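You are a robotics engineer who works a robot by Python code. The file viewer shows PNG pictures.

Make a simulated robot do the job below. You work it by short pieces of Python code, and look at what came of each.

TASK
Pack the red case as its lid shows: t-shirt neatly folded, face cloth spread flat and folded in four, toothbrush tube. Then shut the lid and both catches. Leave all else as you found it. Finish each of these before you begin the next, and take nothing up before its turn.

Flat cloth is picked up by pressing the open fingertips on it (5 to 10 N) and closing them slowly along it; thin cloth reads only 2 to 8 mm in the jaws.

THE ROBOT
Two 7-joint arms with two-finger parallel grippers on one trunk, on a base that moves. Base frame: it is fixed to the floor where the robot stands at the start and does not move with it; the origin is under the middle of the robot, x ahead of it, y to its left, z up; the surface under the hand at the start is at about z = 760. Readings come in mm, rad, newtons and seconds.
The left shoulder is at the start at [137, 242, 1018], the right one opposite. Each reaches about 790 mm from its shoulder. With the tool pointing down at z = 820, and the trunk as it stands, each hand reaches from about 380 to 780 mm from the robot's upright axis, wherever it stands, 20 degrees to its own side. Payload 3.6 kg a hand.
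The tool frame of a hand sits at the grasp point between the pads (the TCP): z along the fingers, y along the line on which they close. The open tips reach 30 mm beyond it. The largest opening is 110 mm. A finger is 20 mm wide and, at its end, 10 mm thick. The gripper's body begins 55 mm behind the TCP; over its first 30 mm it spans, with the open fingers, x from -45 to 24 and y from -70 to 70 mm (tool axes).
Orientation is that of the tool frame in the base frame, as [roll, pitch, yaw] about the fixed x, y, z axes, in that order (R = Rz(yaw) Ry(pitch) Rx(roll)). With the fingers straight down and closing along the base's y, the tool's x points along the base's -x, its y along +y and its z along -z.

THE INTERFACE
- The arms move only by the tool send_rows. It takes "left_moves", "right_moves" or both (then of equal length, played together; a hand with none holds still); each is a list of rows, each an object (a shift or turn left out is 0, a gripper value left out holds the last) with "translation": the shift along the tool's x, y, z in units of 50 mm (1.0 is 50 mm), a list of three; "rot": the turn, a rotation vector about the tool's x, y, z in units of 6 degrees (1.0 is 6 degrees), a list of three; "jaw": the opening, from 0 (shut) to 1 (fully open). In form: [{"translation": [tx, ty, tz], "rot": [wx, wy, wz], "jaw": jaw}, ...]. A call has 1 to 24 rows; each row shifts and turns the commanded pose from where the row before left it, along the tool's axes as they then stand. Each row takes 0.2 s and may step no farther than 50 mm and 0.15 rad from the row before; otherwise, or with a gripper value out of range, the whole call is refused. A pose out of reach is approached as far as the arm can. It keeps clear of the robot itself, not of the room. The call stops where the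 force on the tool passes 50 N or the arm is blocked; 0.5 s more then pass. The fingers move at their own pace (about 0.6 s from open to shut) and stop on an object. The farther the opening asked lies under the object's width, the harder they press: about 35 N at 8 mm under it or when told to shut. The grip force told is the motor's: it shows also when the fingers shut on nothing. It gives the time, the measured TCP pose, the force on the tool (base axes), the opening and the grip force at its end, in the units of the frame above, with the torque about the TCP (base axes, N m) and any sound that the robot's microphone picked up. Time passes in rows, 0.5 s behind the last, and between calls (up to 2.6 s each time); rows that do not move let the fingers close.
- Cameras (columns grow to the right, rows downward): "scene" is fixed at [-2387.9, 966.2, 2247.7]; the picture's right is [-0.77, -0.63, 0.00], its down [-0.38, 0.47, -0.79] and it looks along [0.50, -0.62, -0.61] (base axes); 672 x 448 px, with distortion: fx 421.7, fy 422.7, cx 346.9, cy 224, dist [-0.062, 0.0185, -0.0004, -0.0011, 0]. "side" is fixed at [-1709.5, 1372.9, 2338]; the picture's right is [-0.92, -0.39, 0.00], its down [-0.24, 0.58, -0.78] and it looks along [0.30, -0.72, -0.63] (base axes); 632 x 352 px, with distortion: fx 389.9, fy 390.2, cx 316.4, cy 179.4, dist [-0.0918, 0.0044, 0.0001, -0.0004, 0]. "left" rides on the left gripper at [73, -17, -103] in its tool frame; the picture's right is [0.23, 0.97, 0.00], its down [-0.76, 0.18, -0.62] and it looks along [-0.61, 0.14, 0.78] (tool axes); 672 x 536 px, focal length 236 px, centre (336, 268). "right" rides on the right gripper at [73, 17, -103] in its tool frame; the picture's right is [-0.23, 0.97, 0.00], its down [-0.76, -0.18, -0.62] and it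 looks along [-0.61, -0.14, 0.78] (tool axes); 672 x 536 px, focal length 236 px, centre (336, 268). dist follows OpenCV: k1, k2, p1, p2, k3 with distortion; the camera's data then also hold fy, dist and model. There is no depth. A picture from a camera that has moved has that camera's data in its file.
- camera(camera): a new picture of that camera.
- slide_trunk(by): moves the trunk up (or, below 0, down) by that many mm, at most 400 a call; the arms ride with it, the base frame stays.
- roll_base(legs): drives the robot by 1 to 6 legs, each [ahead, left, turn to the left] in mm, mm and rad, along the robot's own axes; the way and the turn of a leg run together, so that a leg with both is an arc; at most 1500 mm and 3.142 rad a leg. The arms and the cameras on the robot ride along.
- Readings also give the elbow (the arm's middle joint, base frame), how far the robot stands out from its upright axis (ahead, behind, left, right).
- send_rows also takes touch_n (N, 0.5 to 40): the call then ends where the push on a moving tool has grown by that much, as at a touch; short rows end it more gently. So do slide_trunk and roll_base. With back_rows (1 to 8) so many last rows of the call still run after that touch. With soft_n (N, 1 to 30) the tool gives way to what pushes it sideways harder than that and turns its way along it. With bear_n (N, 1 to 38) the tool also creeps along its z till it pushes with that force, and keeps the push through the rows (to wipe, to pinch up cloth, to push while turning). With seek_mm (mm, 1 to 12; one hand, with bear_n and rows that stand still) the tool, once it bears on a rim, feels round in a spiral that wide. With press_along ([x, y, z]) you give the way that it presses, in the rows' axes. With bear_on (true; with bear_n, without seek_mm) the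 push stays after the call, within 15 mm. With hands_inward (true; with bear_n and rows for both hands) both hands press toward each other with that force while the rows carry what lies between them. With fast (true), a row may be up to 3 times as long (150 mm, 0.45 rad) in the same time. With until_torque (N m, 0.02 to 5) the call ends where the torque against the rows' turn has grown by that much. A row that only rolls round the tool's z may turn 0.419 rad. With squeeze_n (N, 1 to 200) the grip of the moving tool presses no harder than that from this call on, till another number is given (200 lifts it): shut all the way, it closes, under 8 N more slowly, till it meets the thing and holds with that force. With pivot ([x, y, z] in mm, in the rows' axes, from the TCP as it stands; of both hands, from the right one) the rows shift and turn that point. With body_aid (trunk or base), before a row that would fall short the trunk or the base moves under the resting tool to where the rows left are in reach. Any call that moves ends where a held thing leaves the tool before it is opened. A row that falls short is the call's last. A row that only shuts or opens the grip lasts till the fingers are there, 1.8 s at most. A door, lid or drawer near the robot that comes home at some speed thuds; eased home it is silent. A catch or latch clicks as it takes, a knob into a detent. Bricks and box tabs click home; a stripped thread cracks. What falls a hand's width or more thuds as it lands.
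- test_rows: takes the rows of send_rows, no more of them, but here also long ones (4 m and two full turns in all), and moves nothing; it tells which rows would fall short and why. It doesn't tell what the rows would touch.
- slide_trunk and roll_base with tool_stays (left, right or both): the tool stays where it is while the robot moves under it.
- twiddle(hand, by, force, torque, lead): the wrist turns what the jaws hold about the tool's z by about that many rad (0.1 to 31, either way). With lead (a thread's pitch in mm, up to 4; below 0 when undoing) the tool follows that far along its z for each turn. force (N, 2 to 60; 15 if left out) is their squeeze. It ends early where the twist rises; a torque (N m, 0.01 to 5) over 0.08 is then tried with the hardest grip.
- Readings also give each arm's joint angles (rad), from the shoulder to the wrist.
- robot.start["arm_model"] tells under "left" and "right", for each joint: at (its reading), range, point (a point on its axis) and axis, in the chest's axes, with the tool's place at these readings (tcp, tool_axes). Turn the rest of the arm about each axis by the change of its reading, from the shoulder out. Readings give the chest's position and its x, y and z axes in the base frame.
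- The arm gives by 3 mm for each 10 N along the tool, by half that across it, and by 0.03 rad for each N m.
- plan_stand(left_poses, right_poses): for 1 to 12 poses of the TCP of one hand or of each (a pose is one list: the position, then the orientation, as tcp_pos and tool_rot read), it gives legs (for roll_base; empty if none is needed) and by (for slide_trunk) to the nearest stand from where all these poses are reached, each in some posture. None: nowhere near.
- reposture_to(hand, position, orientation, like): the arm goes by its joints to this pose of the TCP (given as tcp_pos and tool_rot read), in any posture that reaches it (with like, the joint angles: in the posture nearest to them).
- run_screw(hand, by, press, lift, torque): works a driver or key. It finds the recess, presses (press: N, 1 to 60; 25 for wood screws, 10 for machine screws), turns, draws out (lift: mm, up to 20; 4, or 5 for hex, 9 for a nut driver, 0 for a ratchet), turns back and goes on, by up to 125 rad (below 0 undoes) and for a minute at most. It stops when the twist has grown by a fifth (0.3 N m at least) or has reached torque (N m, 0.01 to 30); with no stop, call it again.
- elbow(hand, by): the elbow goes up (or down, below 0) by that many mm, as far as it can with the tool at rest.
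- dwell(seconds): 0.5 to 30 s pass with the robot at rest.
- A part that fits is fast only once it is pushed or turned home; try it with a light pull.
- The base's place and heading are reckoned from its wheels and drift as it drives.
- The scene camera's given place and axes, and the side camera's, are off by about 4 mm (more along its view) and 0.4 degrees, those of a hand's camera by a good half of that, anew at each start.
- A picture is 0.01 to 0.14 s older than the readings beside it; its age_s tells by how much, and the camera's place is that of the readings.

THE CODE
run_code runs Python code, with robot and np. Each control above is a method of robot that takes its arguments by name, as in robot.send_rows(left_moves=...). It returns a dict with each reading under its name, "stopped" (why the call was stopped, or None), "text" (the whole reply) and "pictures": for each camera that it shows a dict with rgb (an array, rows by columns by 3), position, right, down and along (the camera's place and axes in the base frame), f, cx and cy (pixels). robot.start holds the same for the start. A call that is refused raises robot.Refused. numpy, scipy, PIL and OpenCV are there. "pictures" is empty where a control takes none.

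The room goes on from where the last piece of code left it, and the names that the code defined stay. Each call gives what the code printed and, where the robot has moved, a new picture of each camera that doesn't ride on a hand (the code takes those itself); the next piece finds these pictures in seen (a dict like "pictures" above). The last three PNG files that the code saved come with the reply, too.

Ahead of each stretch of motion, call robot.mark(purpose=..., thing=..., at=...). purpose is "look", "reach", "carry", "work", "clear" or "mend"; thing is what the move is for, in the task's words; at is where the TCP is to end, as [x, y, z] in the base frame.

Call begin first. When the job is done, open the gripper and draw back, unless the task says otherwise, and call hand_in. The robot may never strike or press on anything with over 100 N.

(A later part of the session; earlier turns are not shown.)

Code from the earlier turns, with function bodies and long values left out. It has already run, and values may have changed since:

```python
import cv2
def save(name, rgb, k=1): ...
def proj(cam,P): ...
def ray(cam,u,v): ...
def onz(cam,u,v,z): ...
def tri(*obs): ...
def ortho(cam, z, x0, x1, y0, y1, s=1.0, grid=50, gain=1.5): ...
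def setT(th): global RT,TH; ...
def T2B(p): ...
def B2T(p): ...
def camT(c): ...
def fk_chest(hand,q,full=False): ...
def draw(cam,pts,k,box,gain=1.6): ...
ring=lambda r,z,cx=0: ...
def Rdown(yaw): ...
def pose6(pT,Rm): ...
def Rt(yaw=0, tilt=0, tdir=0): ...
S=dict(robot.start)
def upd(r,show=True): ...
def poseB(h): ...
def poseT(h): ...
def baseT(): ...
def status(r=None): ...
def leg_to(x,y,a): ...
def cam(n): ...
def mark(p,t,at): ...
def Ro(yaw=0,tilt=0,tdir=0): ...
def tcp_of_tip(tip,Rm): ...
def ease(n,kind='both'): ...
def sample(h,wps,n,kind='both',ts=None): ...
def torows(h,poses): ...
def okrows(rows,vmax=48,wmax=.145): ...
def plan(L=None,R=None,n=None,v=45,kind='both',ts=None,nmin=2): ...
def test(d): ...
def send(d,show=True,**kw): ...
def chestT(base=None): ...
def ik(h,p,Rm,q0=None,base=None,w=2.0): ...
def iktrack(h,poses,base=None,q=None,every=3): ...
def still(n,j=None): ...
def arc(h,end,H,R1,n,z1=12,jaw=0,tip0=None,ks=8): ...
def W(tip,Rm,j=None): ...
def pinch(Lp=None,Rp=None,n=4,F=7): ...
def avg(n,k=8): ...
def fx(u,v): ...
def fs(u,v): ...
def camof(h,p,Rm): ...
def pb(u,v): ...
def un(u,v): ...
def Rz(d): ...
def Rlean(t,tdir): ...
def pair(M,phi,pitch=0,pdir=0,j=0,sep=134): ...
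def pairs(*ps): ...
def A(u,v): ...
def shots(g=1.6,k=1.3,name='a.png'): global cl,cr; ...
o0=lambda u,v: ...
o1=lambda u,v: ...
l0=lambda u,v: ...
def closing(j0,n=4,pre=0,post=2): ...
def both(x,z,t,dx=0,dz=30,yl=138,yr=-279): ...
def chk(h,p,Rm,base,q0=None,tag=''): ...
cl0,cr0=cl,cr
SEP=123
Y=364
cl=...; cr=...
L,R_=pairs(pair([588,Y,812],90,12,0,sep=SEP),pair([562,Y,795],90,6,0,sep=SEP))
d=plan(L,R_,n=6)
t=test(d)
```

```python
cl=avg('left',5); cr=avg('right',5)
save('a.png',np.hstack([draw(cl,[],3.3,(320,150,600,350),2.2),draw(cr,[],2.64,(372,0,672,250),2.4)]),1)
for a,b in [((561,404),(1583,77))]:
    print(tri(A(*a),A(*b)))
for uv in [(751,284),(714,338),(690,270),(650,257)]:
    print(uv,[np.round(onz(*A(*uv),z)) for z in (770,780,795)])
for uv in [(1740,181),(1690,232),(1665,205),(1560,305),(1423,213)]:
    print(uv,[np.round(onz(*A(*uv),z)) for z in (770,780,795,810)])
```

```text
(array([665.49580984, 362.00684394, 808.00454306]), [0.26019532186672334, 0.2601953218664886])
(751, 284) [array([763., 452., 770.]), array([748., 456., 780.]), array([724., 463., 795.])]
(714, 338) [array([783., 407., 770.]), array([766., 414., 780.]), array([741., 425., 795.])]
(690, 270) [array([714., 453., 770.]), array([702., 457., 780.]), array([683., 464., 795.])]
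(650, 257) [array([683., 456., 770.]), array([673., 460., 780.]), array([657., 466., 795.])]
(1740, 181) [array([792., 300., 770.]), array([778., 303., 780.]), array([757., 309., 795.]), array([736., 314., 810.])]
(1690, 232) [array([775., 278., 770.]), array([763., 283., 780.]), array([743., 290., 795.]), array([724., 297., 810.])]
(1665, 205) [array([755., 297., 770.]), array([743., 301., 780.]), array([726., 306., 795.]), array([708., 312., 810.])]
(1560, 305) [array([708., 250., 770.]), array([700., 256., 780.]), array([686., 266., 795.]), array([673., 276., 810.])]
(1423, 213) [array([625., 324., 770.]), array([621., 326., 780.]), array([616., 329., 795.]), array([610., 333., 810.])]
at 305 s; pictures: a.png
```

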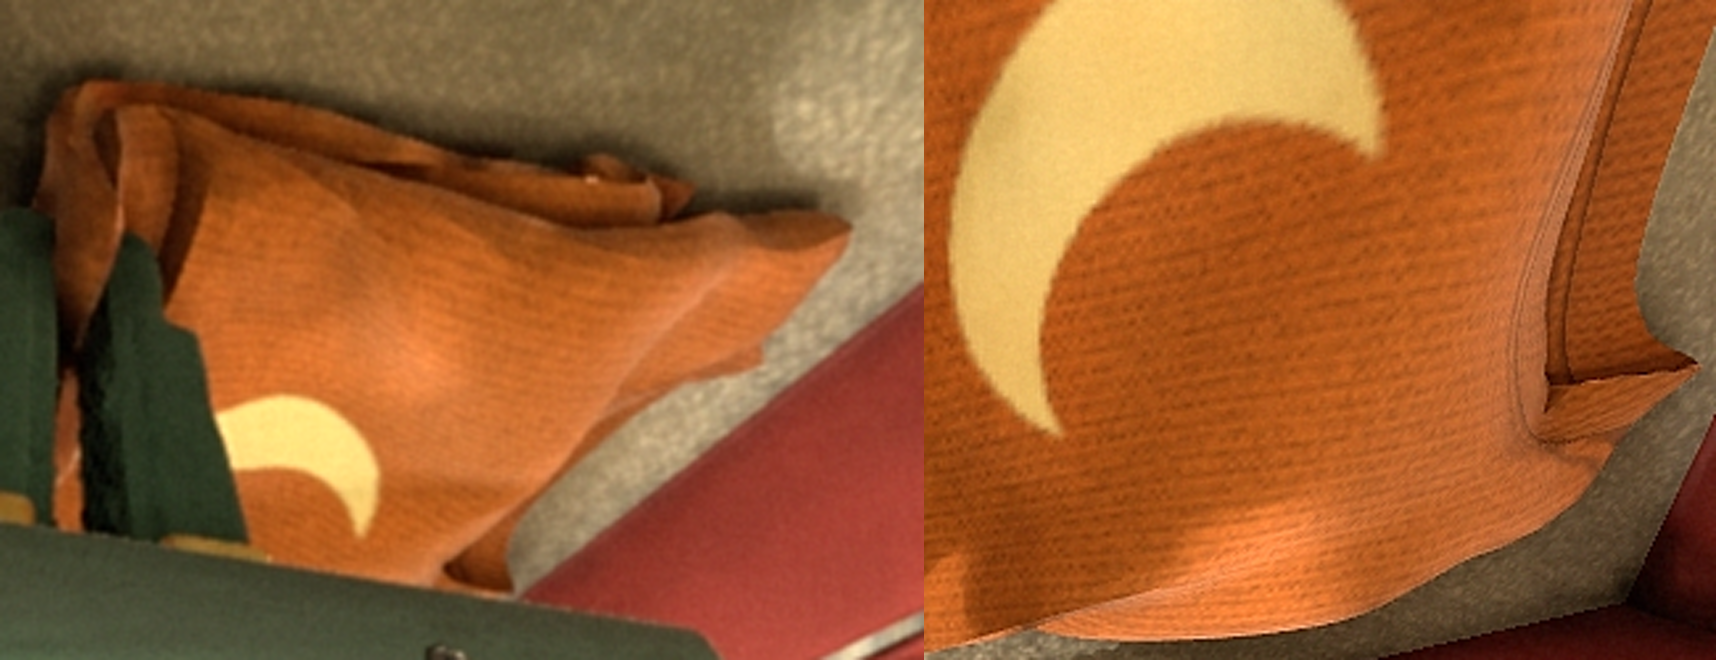

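```python
mark('mend','t-shirt (hem end rolled under)',[728,Y+64,990])
L,R_=pairs(pair([612,Y,868],90,15,0,sep=SEP),pair([695,Y,962],90,25,0,sep=SEP),pair([765,Y,1006],90,30,0,sep=SEP),pair([805,Y,1003],90,33,0,sep=SEP),
           pair([812,Y,989],90,34,0,sep=SEP),pair([800,Y,978],90,34,0,sep=SEP),pair([768,Y,971],90,33,0,sep=SEP),pair([740,Y,962],90,32,0,sep=SEP))
ts=np.cumsum([3,3,2.5,2,1.5,1.3,1.8,1.8]); ts=ts/ts[-1]
d=plan(L,R_,n=22,ts=ts)
print([okrows(v,49) for v in d.values()])
t=test(d)
if 'every row' in t['text'] and all(okrows(v,49) for v in d.values()):
    send(d); shots(2.2,1.3,'a.png')
    cl=avg('left',5); cr=avg('right',5)
    save('b.png',np.hstack([draw(cl,[],4,(200,60,400,320),2.4),draw(cr,[],4,(160,0,380,260),2.6)]),1)
```

```text
[True, True]
22 rows: every row is in reach
left joints allow a turn about the tool's z of: [4.712, -1.571]|right joints allow a turn about the tool's z of: [4.014, -2.443]
left T [726.6 428.7 986.1] z [ 0.53 -0.12 -0.84] y [ 0.85 -0.    0.53] F [ 0.4  1.7 -0.7] w 7.0 g 23.1 q [ 2.02  0.44 -1.36  1.28 -2.2   1.58  1.65]
right T [722.  298.8 987.6] z [ 0.53  0.12 -0.84] y [ 0.85 -0.    0.53] F [-0.2  0.3  0. ] w 7.5 g 25.6 q [ 2.25  0.13 -1.7   1.27 -2.24  1.65 -0.67]
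base [ 64.896 132.414   0.265] chest [ 172.7  161.3 1029.3] t 309.5
at 310 s; pictures: scene, side, a.png, b.png
```

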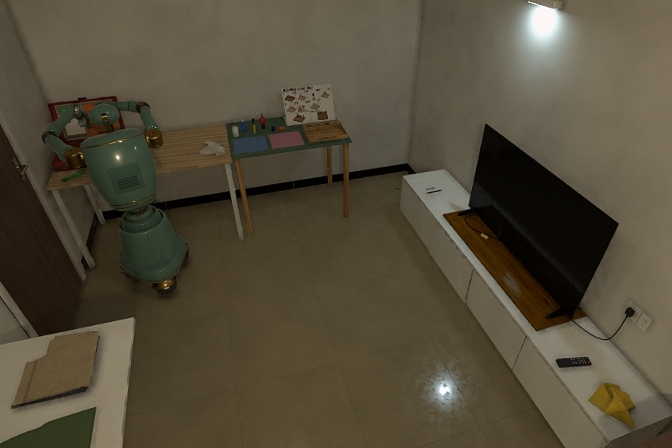

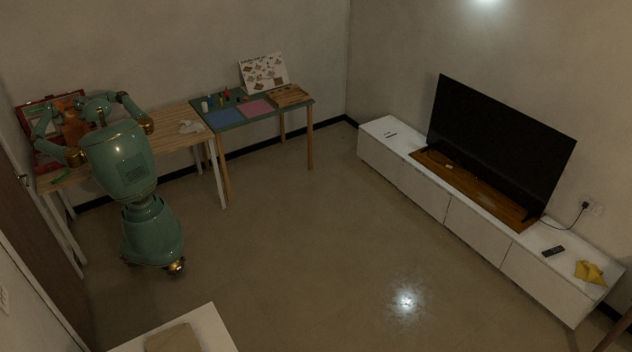

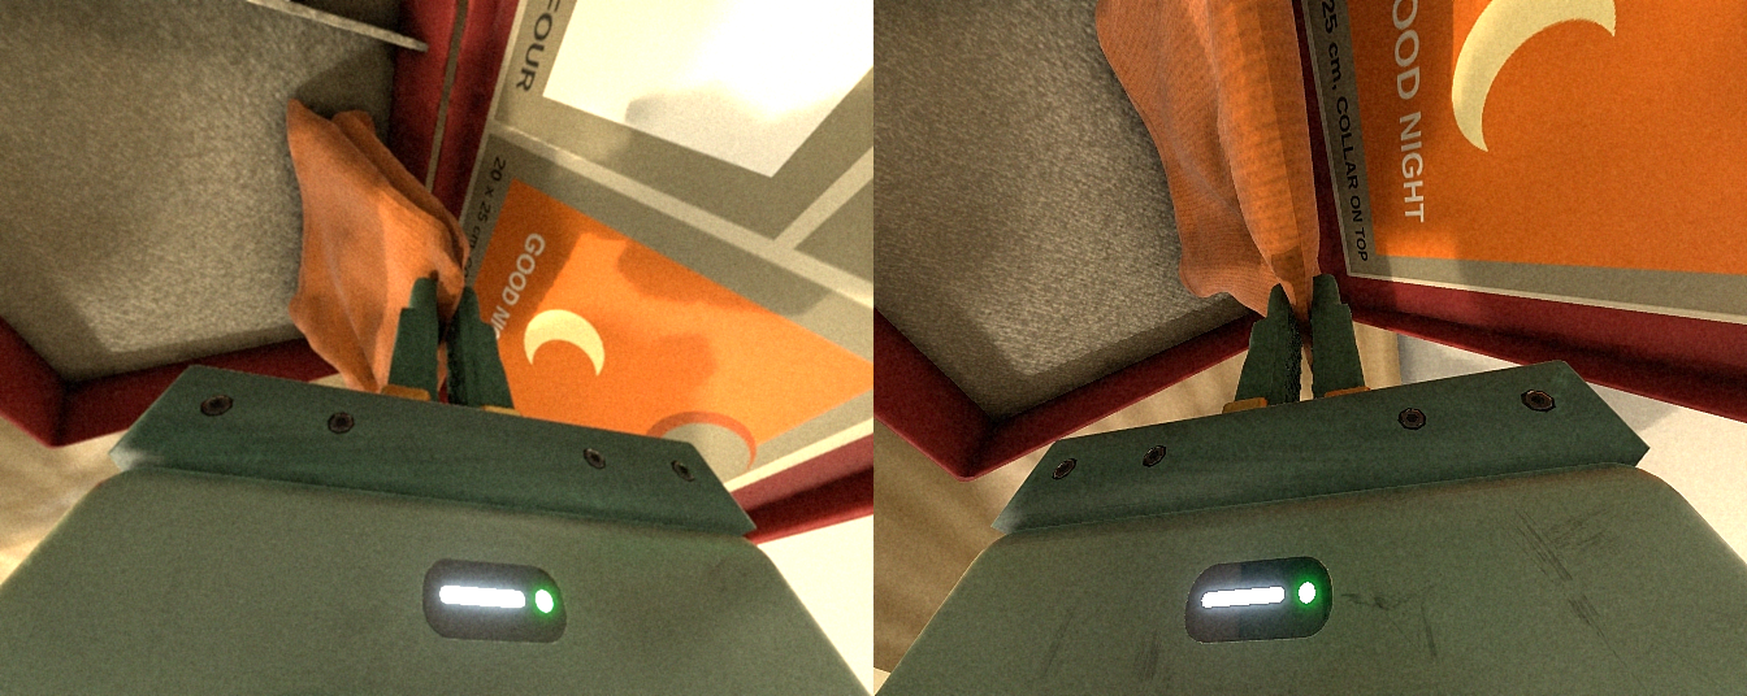

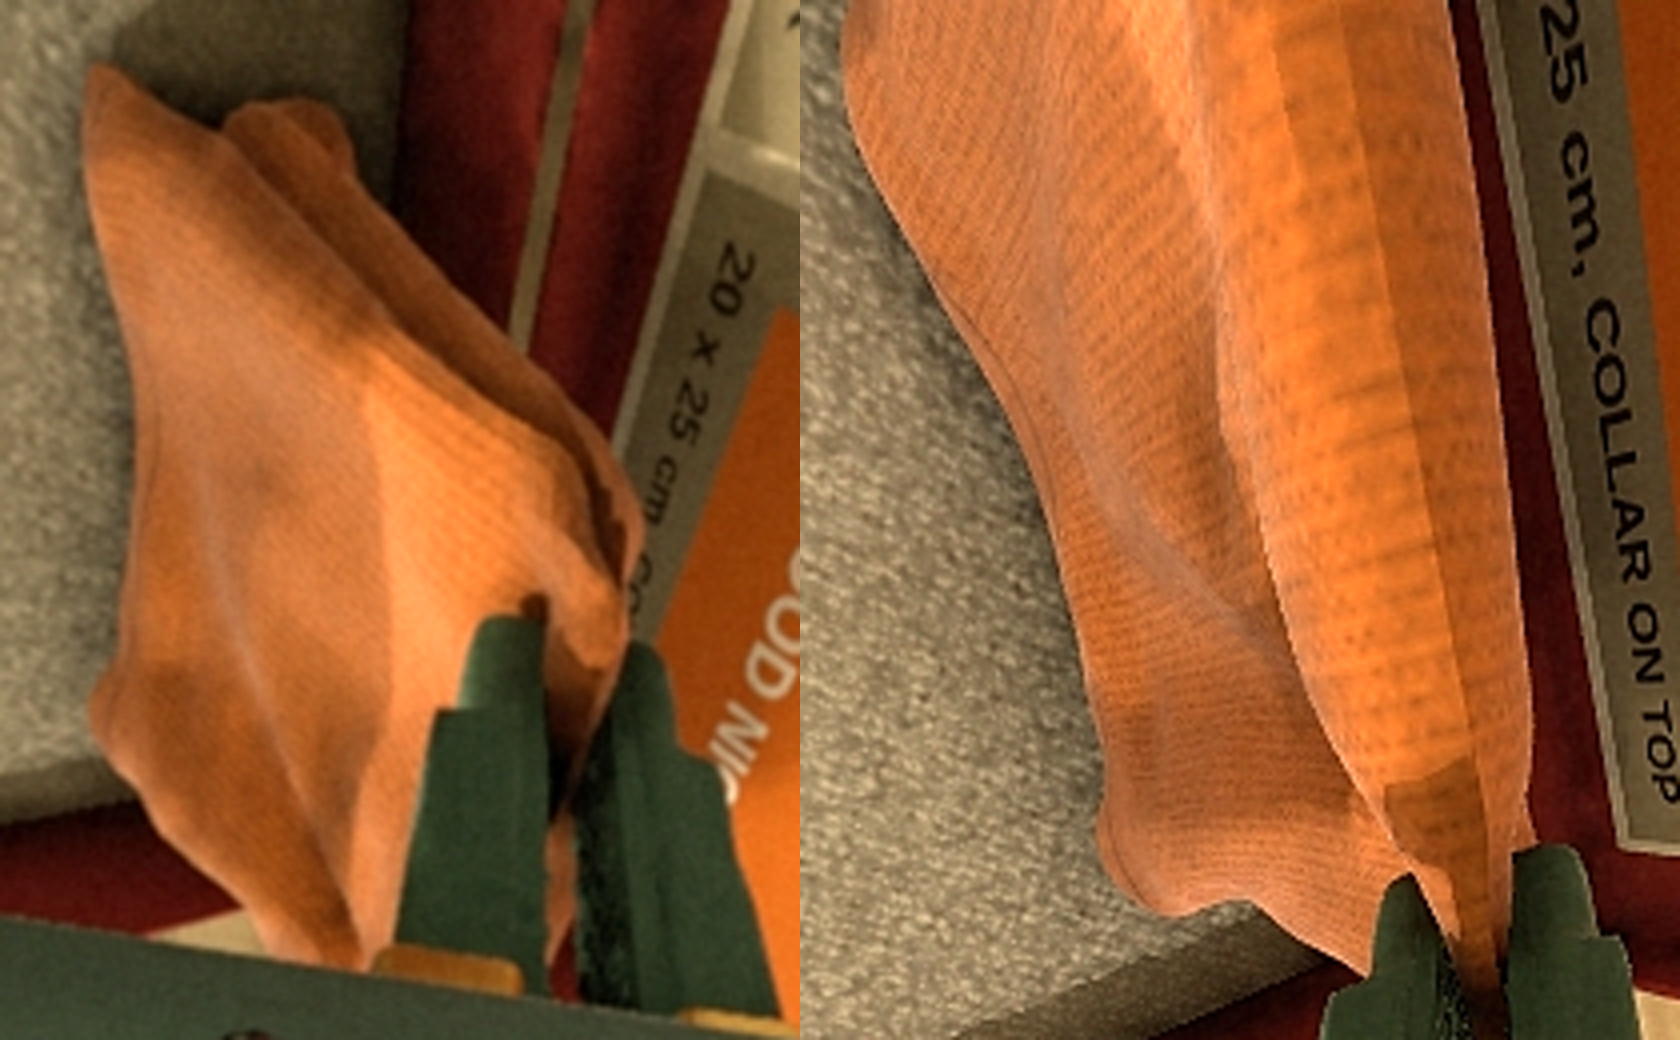

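```python
for uv in [(368,113),(375,135),(291,99)]:
    print(uv,[np.round(onz(*A(*uv),z)) for z in (770,780,795)])
print(tri(A(289,311),A(1178,274)))
# hem edge: intersect the left outline rays with the right outline
import itertools
Lout=[(286,125),(293,160),(302,200),(303,225),(301,260),(297,290)]
Rout=np.array([(1096,20),(1102,45),(1118,75),(1134,103),(1152,138),(1165,175),(1174,215),(1182,250),(1178,274)],float)
Ri=np.c_[np.interp(np.linspace(0,8,161),range(9),Rout[:,0]),np.interp(np.linspace(0,8,161),range(9),Rout[:,1])]
for a in Lout:
    best=min(((tri(A(*a),A(*b)),b) for b in Ri),key=lambda t:t[0][1][0]); print(a,np.round(best[0][0]),round(best[0][1][0],1),np.round(best[1]))
```

```text
(368, 113) [array([780., 459., 770.]), array([776., 461., 780.]), array([770., 463., 795.])]
(375, 135) [array([788., 444., 770.]), array([783., 447., 780.]), array([777., 450., 795.])]
(291, 99) [array([723., 460., 770.]), array([721., 462., 780.]), array([718., 464., 795.])]
(array([695.79908053, 307.15999717, 815.21939357]), [0.02582722501168017, 0.02582722501170706])
(286, 125) [747. 407. 617.] 0.1 [1158.  156.]
(293, 160) [735. 398. 701.] 0.1 [1158.  156.]
(302, 200) [723. 393. 778.] 0.0 [1157.  153.]
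(303, 225) [721. 375. 787.] 0.1 [1165.  177.]
(301, 260) [714. 350. 800.] 0.0 [1174.  213.]
(297, 290) [707. 321. 804.] 0.2 [1182.  251.]
at 310 s; pictures: none, as the robot has not moved
```

```python
mark('carry','t-shirt',[655,Y+64,940])
L,R_=pairs(pair([744,Y,948],90,33,0,sep=SEP),pair([728,Y,935],90,33,0,sep=SEP),pair([700,Y,925],90,31,0,sep=SEP),pair([664,Y,913],90,27,0,sep=SEP))
d=plan(L,R_,n=7)
t=test(d)
if 'every row' in t['text']:
    send(d); shots(2.2,1.3,'a.png')
    cl=avg('left',5); cr=avg('right',5)
    save('b.png',np.hstack([draw(cl,[],4,(240,60,440,320),2.4),draw(cr,[],4,(200,0,420,260),2.6)]),1)
```

```text
7 rows: every row is in reach
left joints allow a turn about the tool's z of: [4.887, -1.571]|right joints allow a turn about the tool's z of: [3.84, -2.618]
left T [653.3 429.1 939.4] z [ 0.45 -0.13 -0.88] y [0.89 0.   0.46] F [-0.2  1.3 -0.9] w 7.0 g 23.0 q [ 1.95  0.63 -1.37  1.65 -2.23  1.63  1.81]
right T [648.7 298.5 939.4] z [ 0.45  0.12 -0.88] y [ 0.89 -0.    0.46] F [ 0.1 -0.  -0.1] w 7.5 g 25.9 q [ 2.22  0.18 -1.7   1.56 -2.26  1.7  -0.44]
base [ 64.896 132.414   0.265] chest [ 172.9  161.3 1029.3] t 311.9
at 312 s; pictures: scene, side, a.png, b.png
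```

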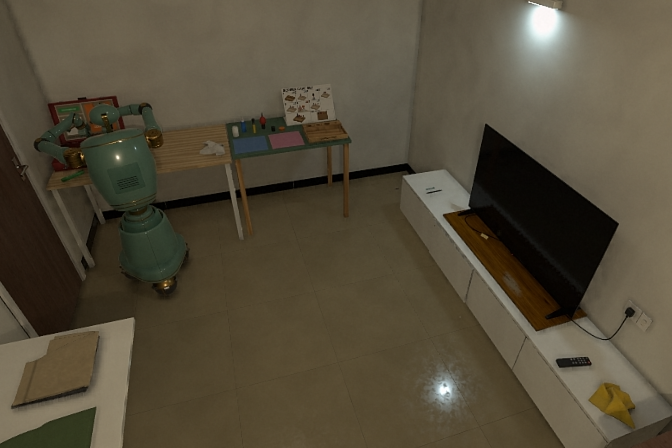

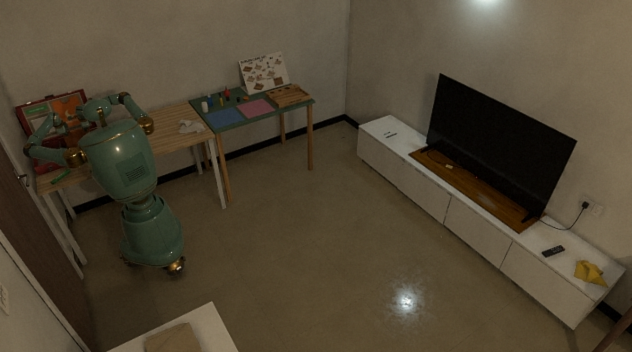

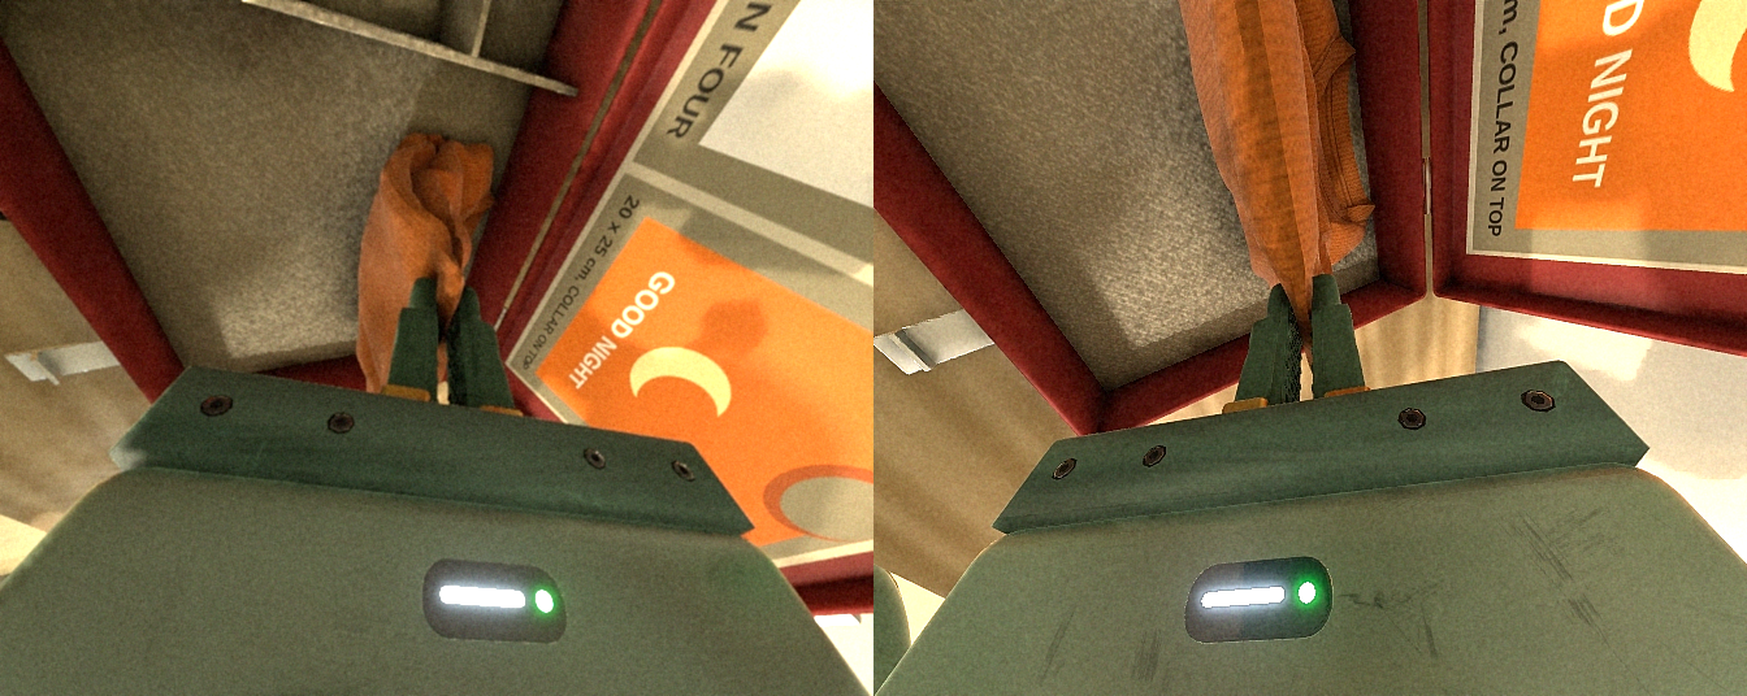

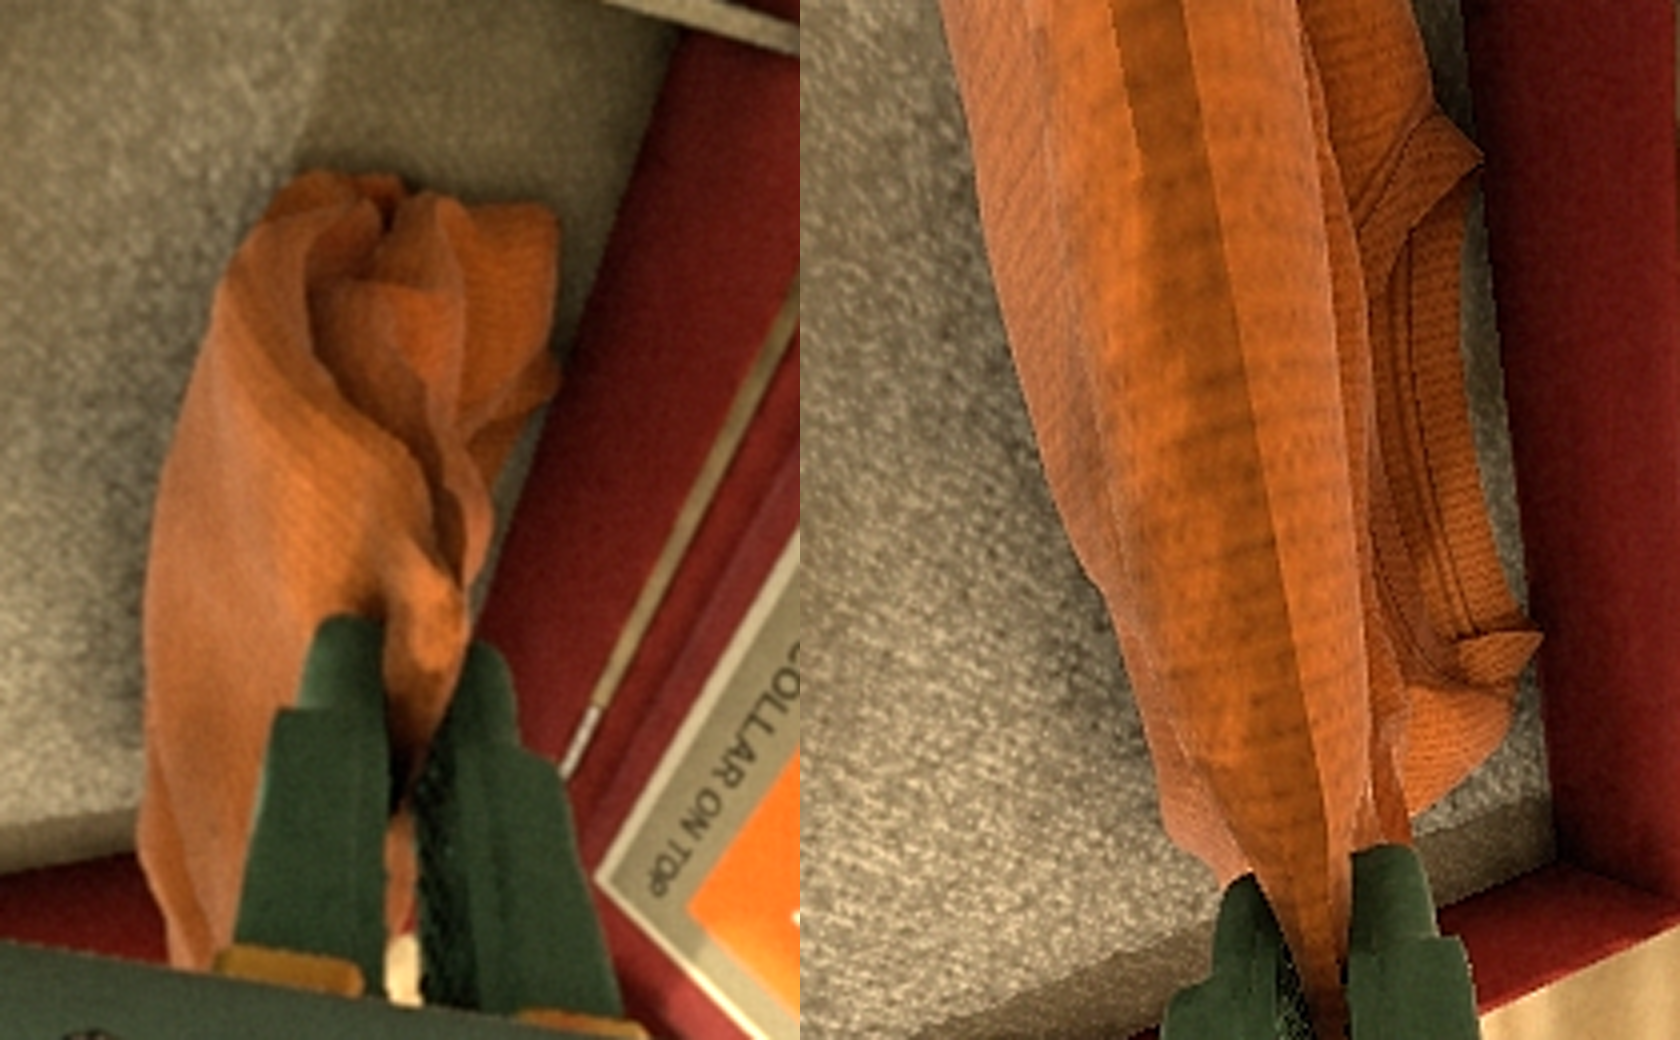

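```python
mark('carry','t-shirt',[558,Y+64,820])
L,R_=pairs(pair([622,Y,876],90,21,0,sep=SEP),pair([585,Y,828],90,13,0,sep=SEP),pair([561,Y,793],90,6,0,sep=SEP))
d=plan(L,R_,n=8)
t=test(d)
if 'every row' in t['text']:
    send(d); shots(2.2,1.3,'a.png')
    save('b.png',np.hstack([ortho(cl,790,480,850,200,550,2,gain=2),ortho(cr,790,480,850,200,550,2,gain=2)]),1)
```

```text
8 rows: every row is in reach
left joints allow a turn about the tool's z of: [4.887, -1.571]|right joints allow a turn about the tool's z of: [3.665, -2.793]
left T [559.5 430.2 823.9] z [ 0.1  -0.12 -0.99] y [ 1.  -0.   0.1] F [0.3 0.5 0.1] w 7.0 g 23.0 q [ 1.8   0.72 -1.48  1.81 -2.17  1.76  1.84]
right T [555.1 298.9 823.9] z [ 0.1   0.12 -0.99] y [1.  0.  0.1] F [0.4 0.8 0.4] w 7.5 g 26.1 q [ 1.95  0.18 -1.67  1.68 -2.15  1.65 -0.3 ]
base [ 64.896 132.414   0.265] chest [ 172.6  161.4 1029.4] t 314.3
at 314 s; pictures: scene, side, a.png, b.png
```

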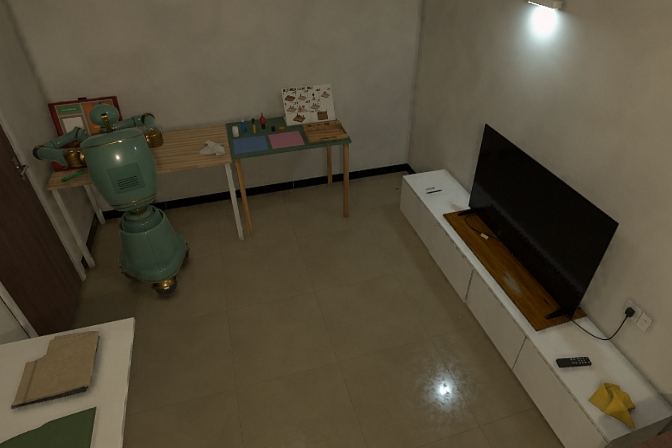

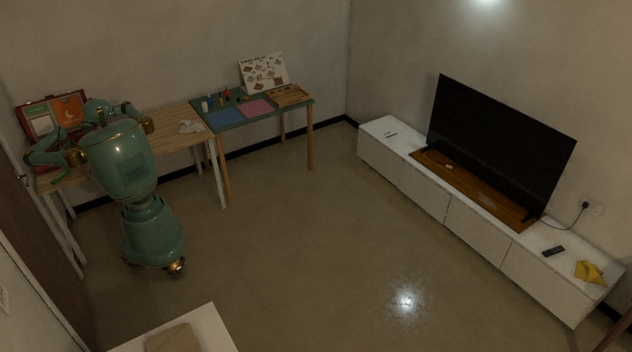

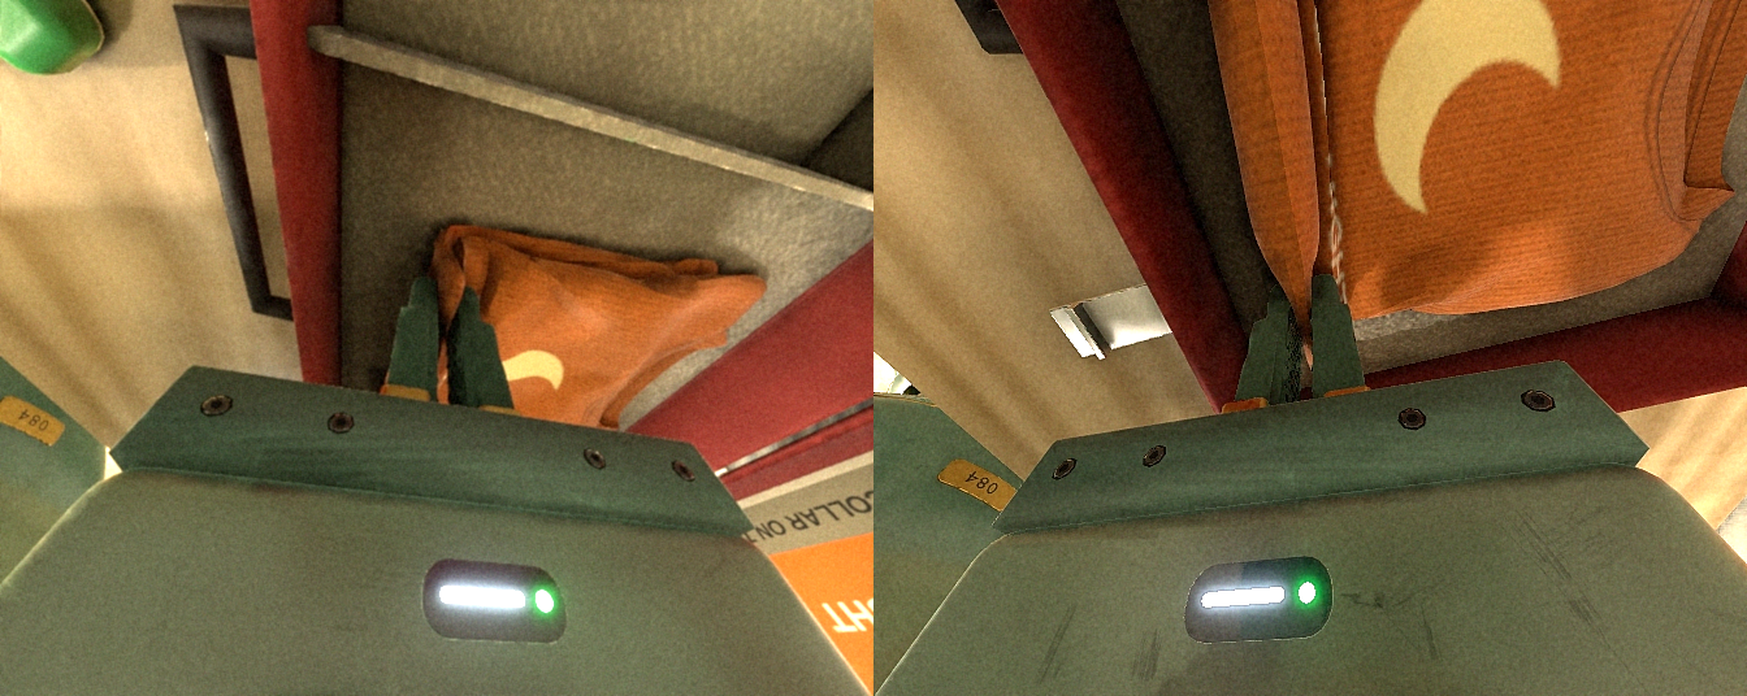

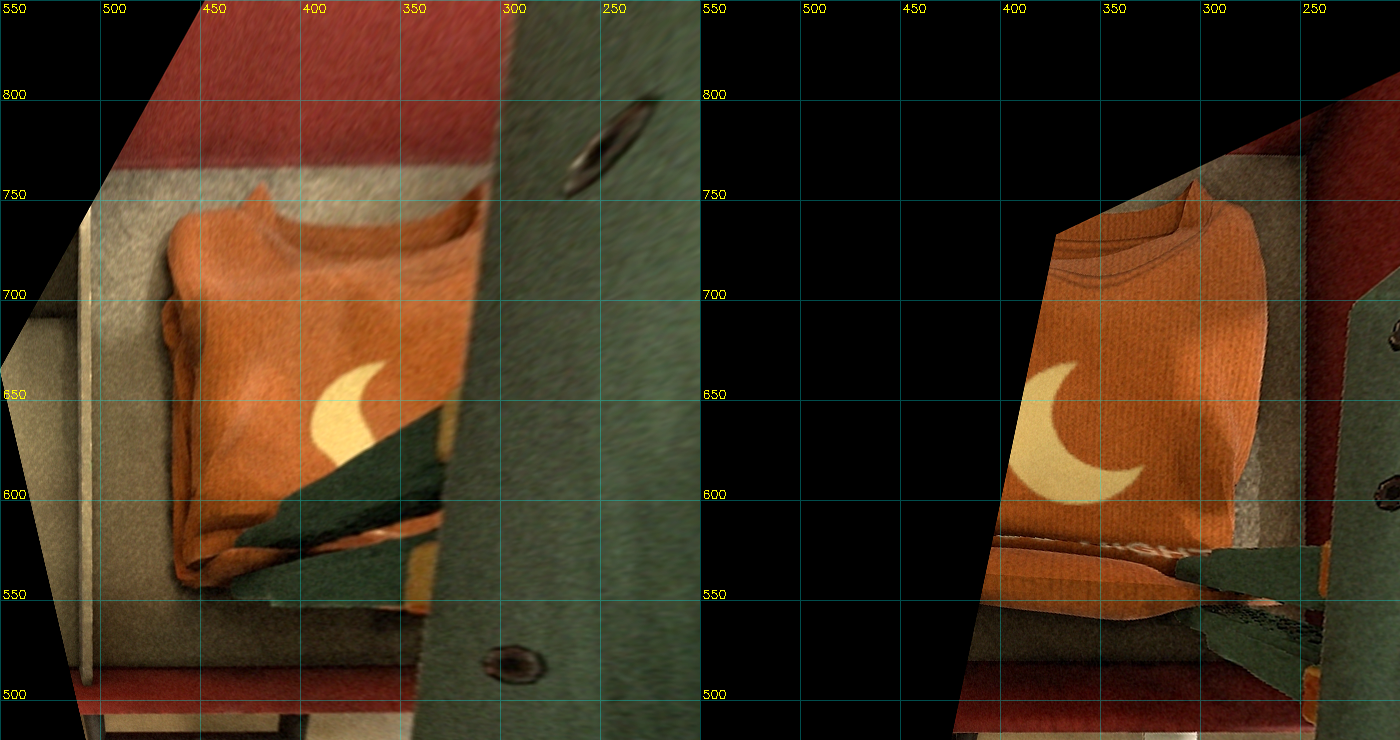

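```python
mark('clear','t-shirt',[600,Y+64,930])
L,R_=pairs(pair([559,Y,792],90,3,0,.3,sep=SEP))
d=plan(L,R_,n=2); d={k:v+still(1,.3) for k,v in d.items()}
send(d,show=False)
L,R_=pairs(pair([551,Y,800],90,1,0,.3,sep=SEP),pair([552,Y,845],90,3,0,.3,sep=SEP),pair([600,Y,905],90,8,0,.3,sep=SEP+20))
d=plan(L,R_,n=7)
t=test(d)
if 'every row' in t['text']:
    send(d); shots(2.0,1.3,'a.png')
    save('b.png',np.hstack([ortho(cl,790,480,850,200,550,2,gain=2),ortho(cr,790,480,850,200,550,2,gain=2)]),1)
```

```text
7 rows: every row is in reach
left joints allow a turn about the tool's z of: [4.712, -1.745]|right joints allow a turn about the tool's z of: [3.84, -2.443]
left T [598.4 438.9 933.9] z [ 0.13 -0.12 -0.98] y [ 0.99 -0.    0.13] F [-0.1  0.7 -0.7] w 33.0 g 0.0 q [ 2.03  0.63 -1.45  1.6  -2.08  1.93  1.65]
right T [594.3 288.5 935. ] z [ 0.14  0.13 -0.98] y [0.99 0.   0.14] F [ 0.1 -0.   0.4] w 32.8 g 0.0 q [ 2.16  0.21 -1.58  1.56 -2.03  1.8  -0.52]
base [ 64.896 132.414   0.265] chest [ 172.7  161.3 1029.4] t 317.2
at 317 s; pictures: scene, side, a.png, b.png
```

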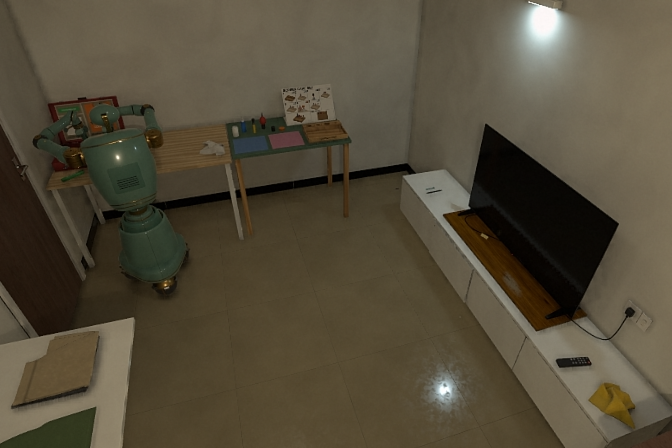

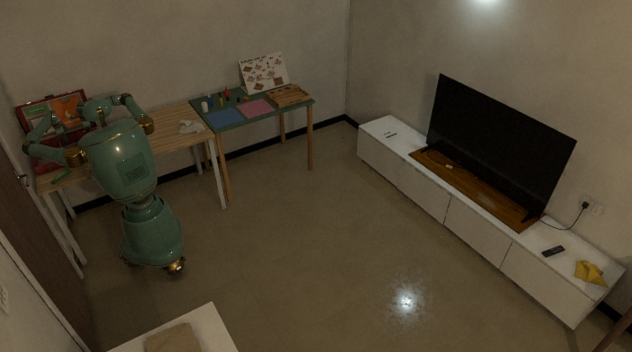

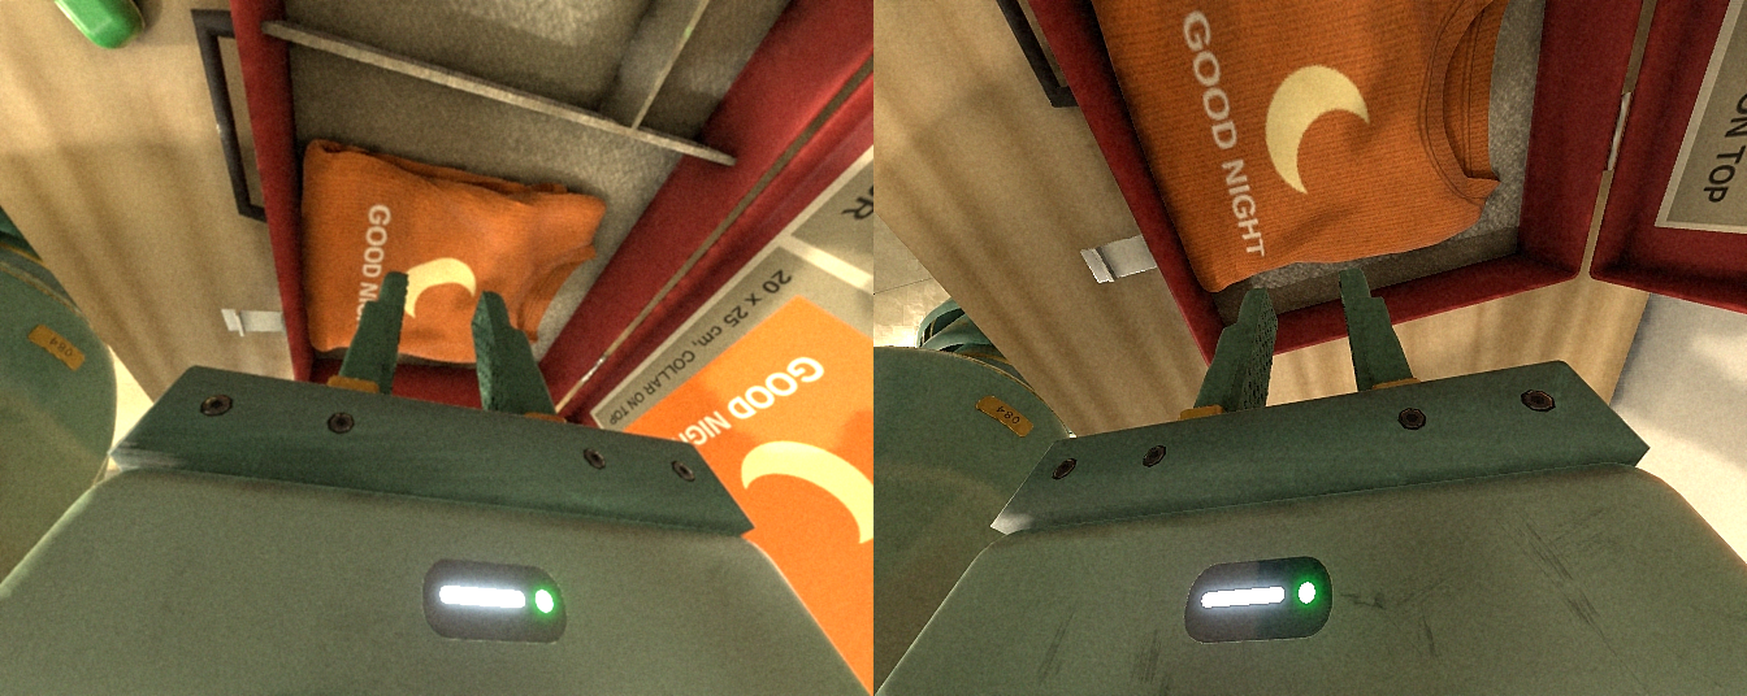

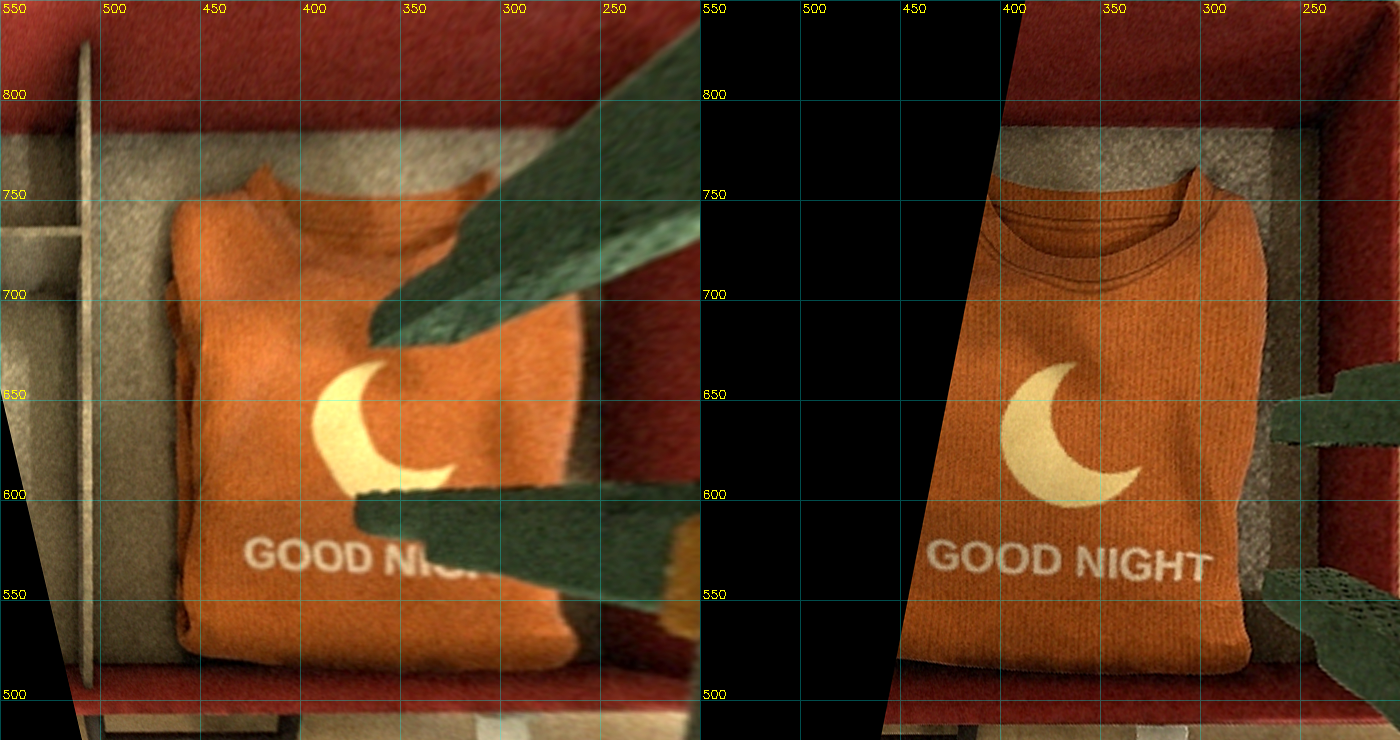

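```python
sc=avg('scene',8); sd=avg('side',8)
save('a.png',np.hstack([draw(cr0,[],3,(180,110,470,330),1.7),cv2.resize(ortho(cr0,768,350,720,-580,-250,2.0,gain=1.7),(589,660))]),1)
save('b.png',np.hstack([ortho(sc,770,330,750,-580,-220,2,gain=1.6),ortho(sd,770,330,750,-580,-220,2,gain=1.6)]),1)
```

```text
at 317 s; pictures: a.png, b.png
```

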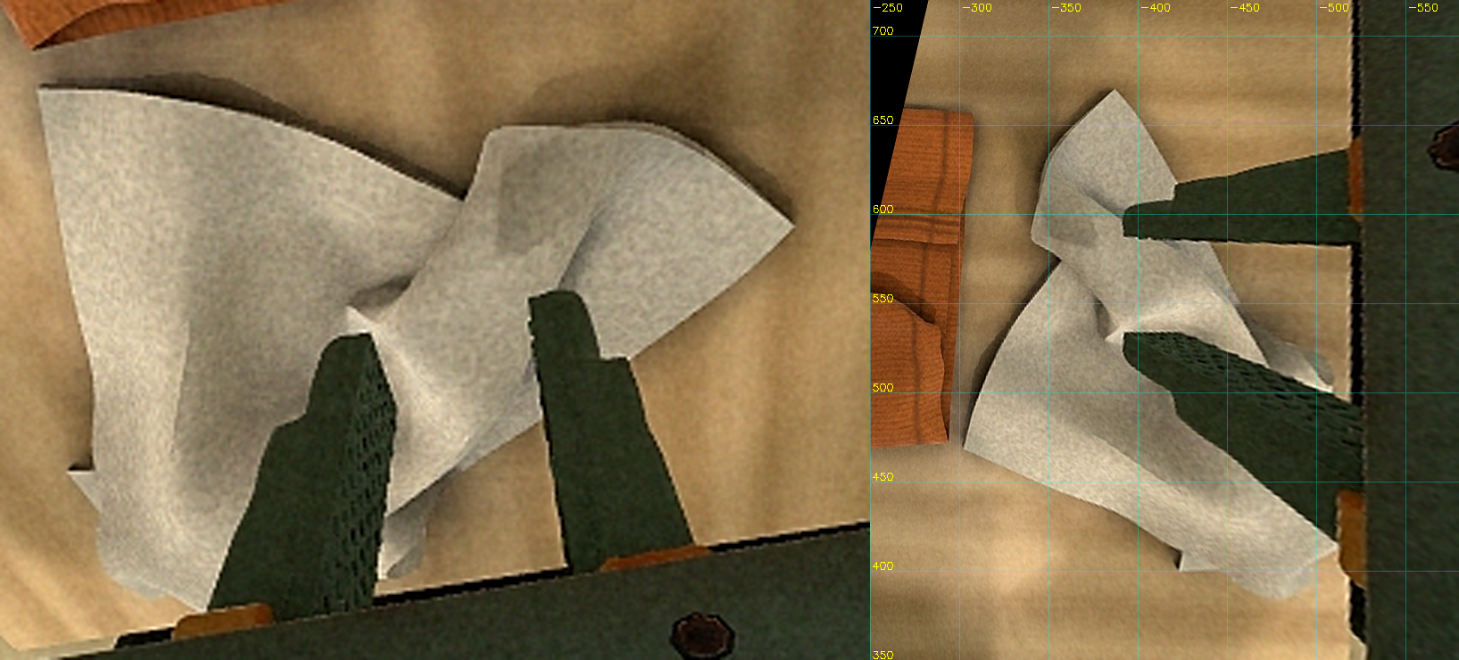

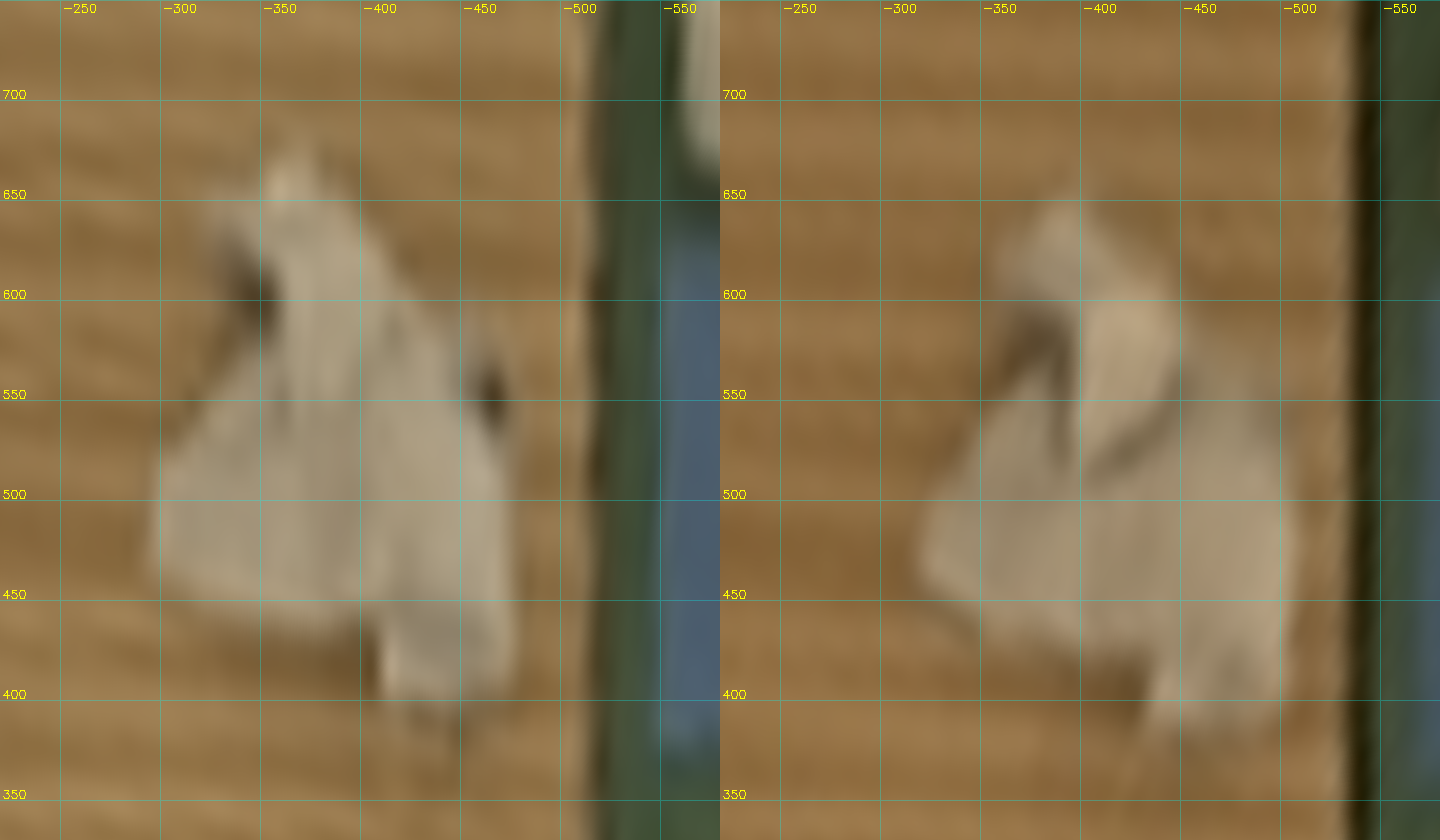

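```python
print(S['stands out'])
b=[60,-220,0.]
qL=chk('left',[470,-330,795],Ro(158),b,np.array(S['left_joint angles'])+[0,0,0,0,0,0,-1.2])
qR=chk('right',[646,-394,795],Ro(-224),b,np.array(S['right_joint angles'])+[0,0,0,0,0,0,1.8])
for x,z in [(430,1110),(720,800),(470,805)]:
    chk('left',[x,-90,z],Ro(90),b,qL); chk('right',[x,-360,z],Ro(-270),b,qR)
```

```text
[660.0, 320.0, 480.0, 330.0]
 left [ 470 -330  795] err 0 0.00 [ 1.83 -0.11 -1.63  1.65 -2.23  1.84  0.79] margin 0.29 elbow [ 496.  -42. 1001.]
 right [ 646 -394  795] err 0 0.00 [ 1.88  0.61 -1.66  1.59 -2.14  1.77  1.2 ] margin 0.72 elbow [ 463. -616. 1015.]
 left [ 430  -90 1110] err 0 0.00 [ 2.54  0.61 -1.32  1.96 -1.72  2.41 -0.94] margin 0.42 elbow [ 402.  177. 1192.]
 right [ 430 -360 1110] err 0 0.00 [ 2.43  0.61 -1.18  1.97 -1.89  2.58  2.13] margin 0.28 elbow [ 418. -619. 1171.]
 left [720 -90 800] err 0 0.00 [ 1.93  0.31 -1.76  1.09 -1.98  1.71 -1.32] margin 0.71 elbow [ 496.   89. 1028.]
 right [ 720 -360  800] err 0 0.00 [ 1.84  0.34 -1.58  1.11 -2.19  1.84  1.76] margin 0.67 elbow [ 493. -539. 1005.]
 left [470 -90 805] err 0 0.00 [ 2.26  0.6  -2.07  2.29 -1.91  1.37 -0.36] margin 0.23 elbow [ 449.  176. 1108.]
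 right [ 470 -360  805] err 0 0.00 [ 1.59  0.71 -1.34  2.3  -2.49  2.16  2.36] margin 0.21 elbow [ 435. -644.  951.]
at 317 s; pictures: none, as the robot has not moved
```

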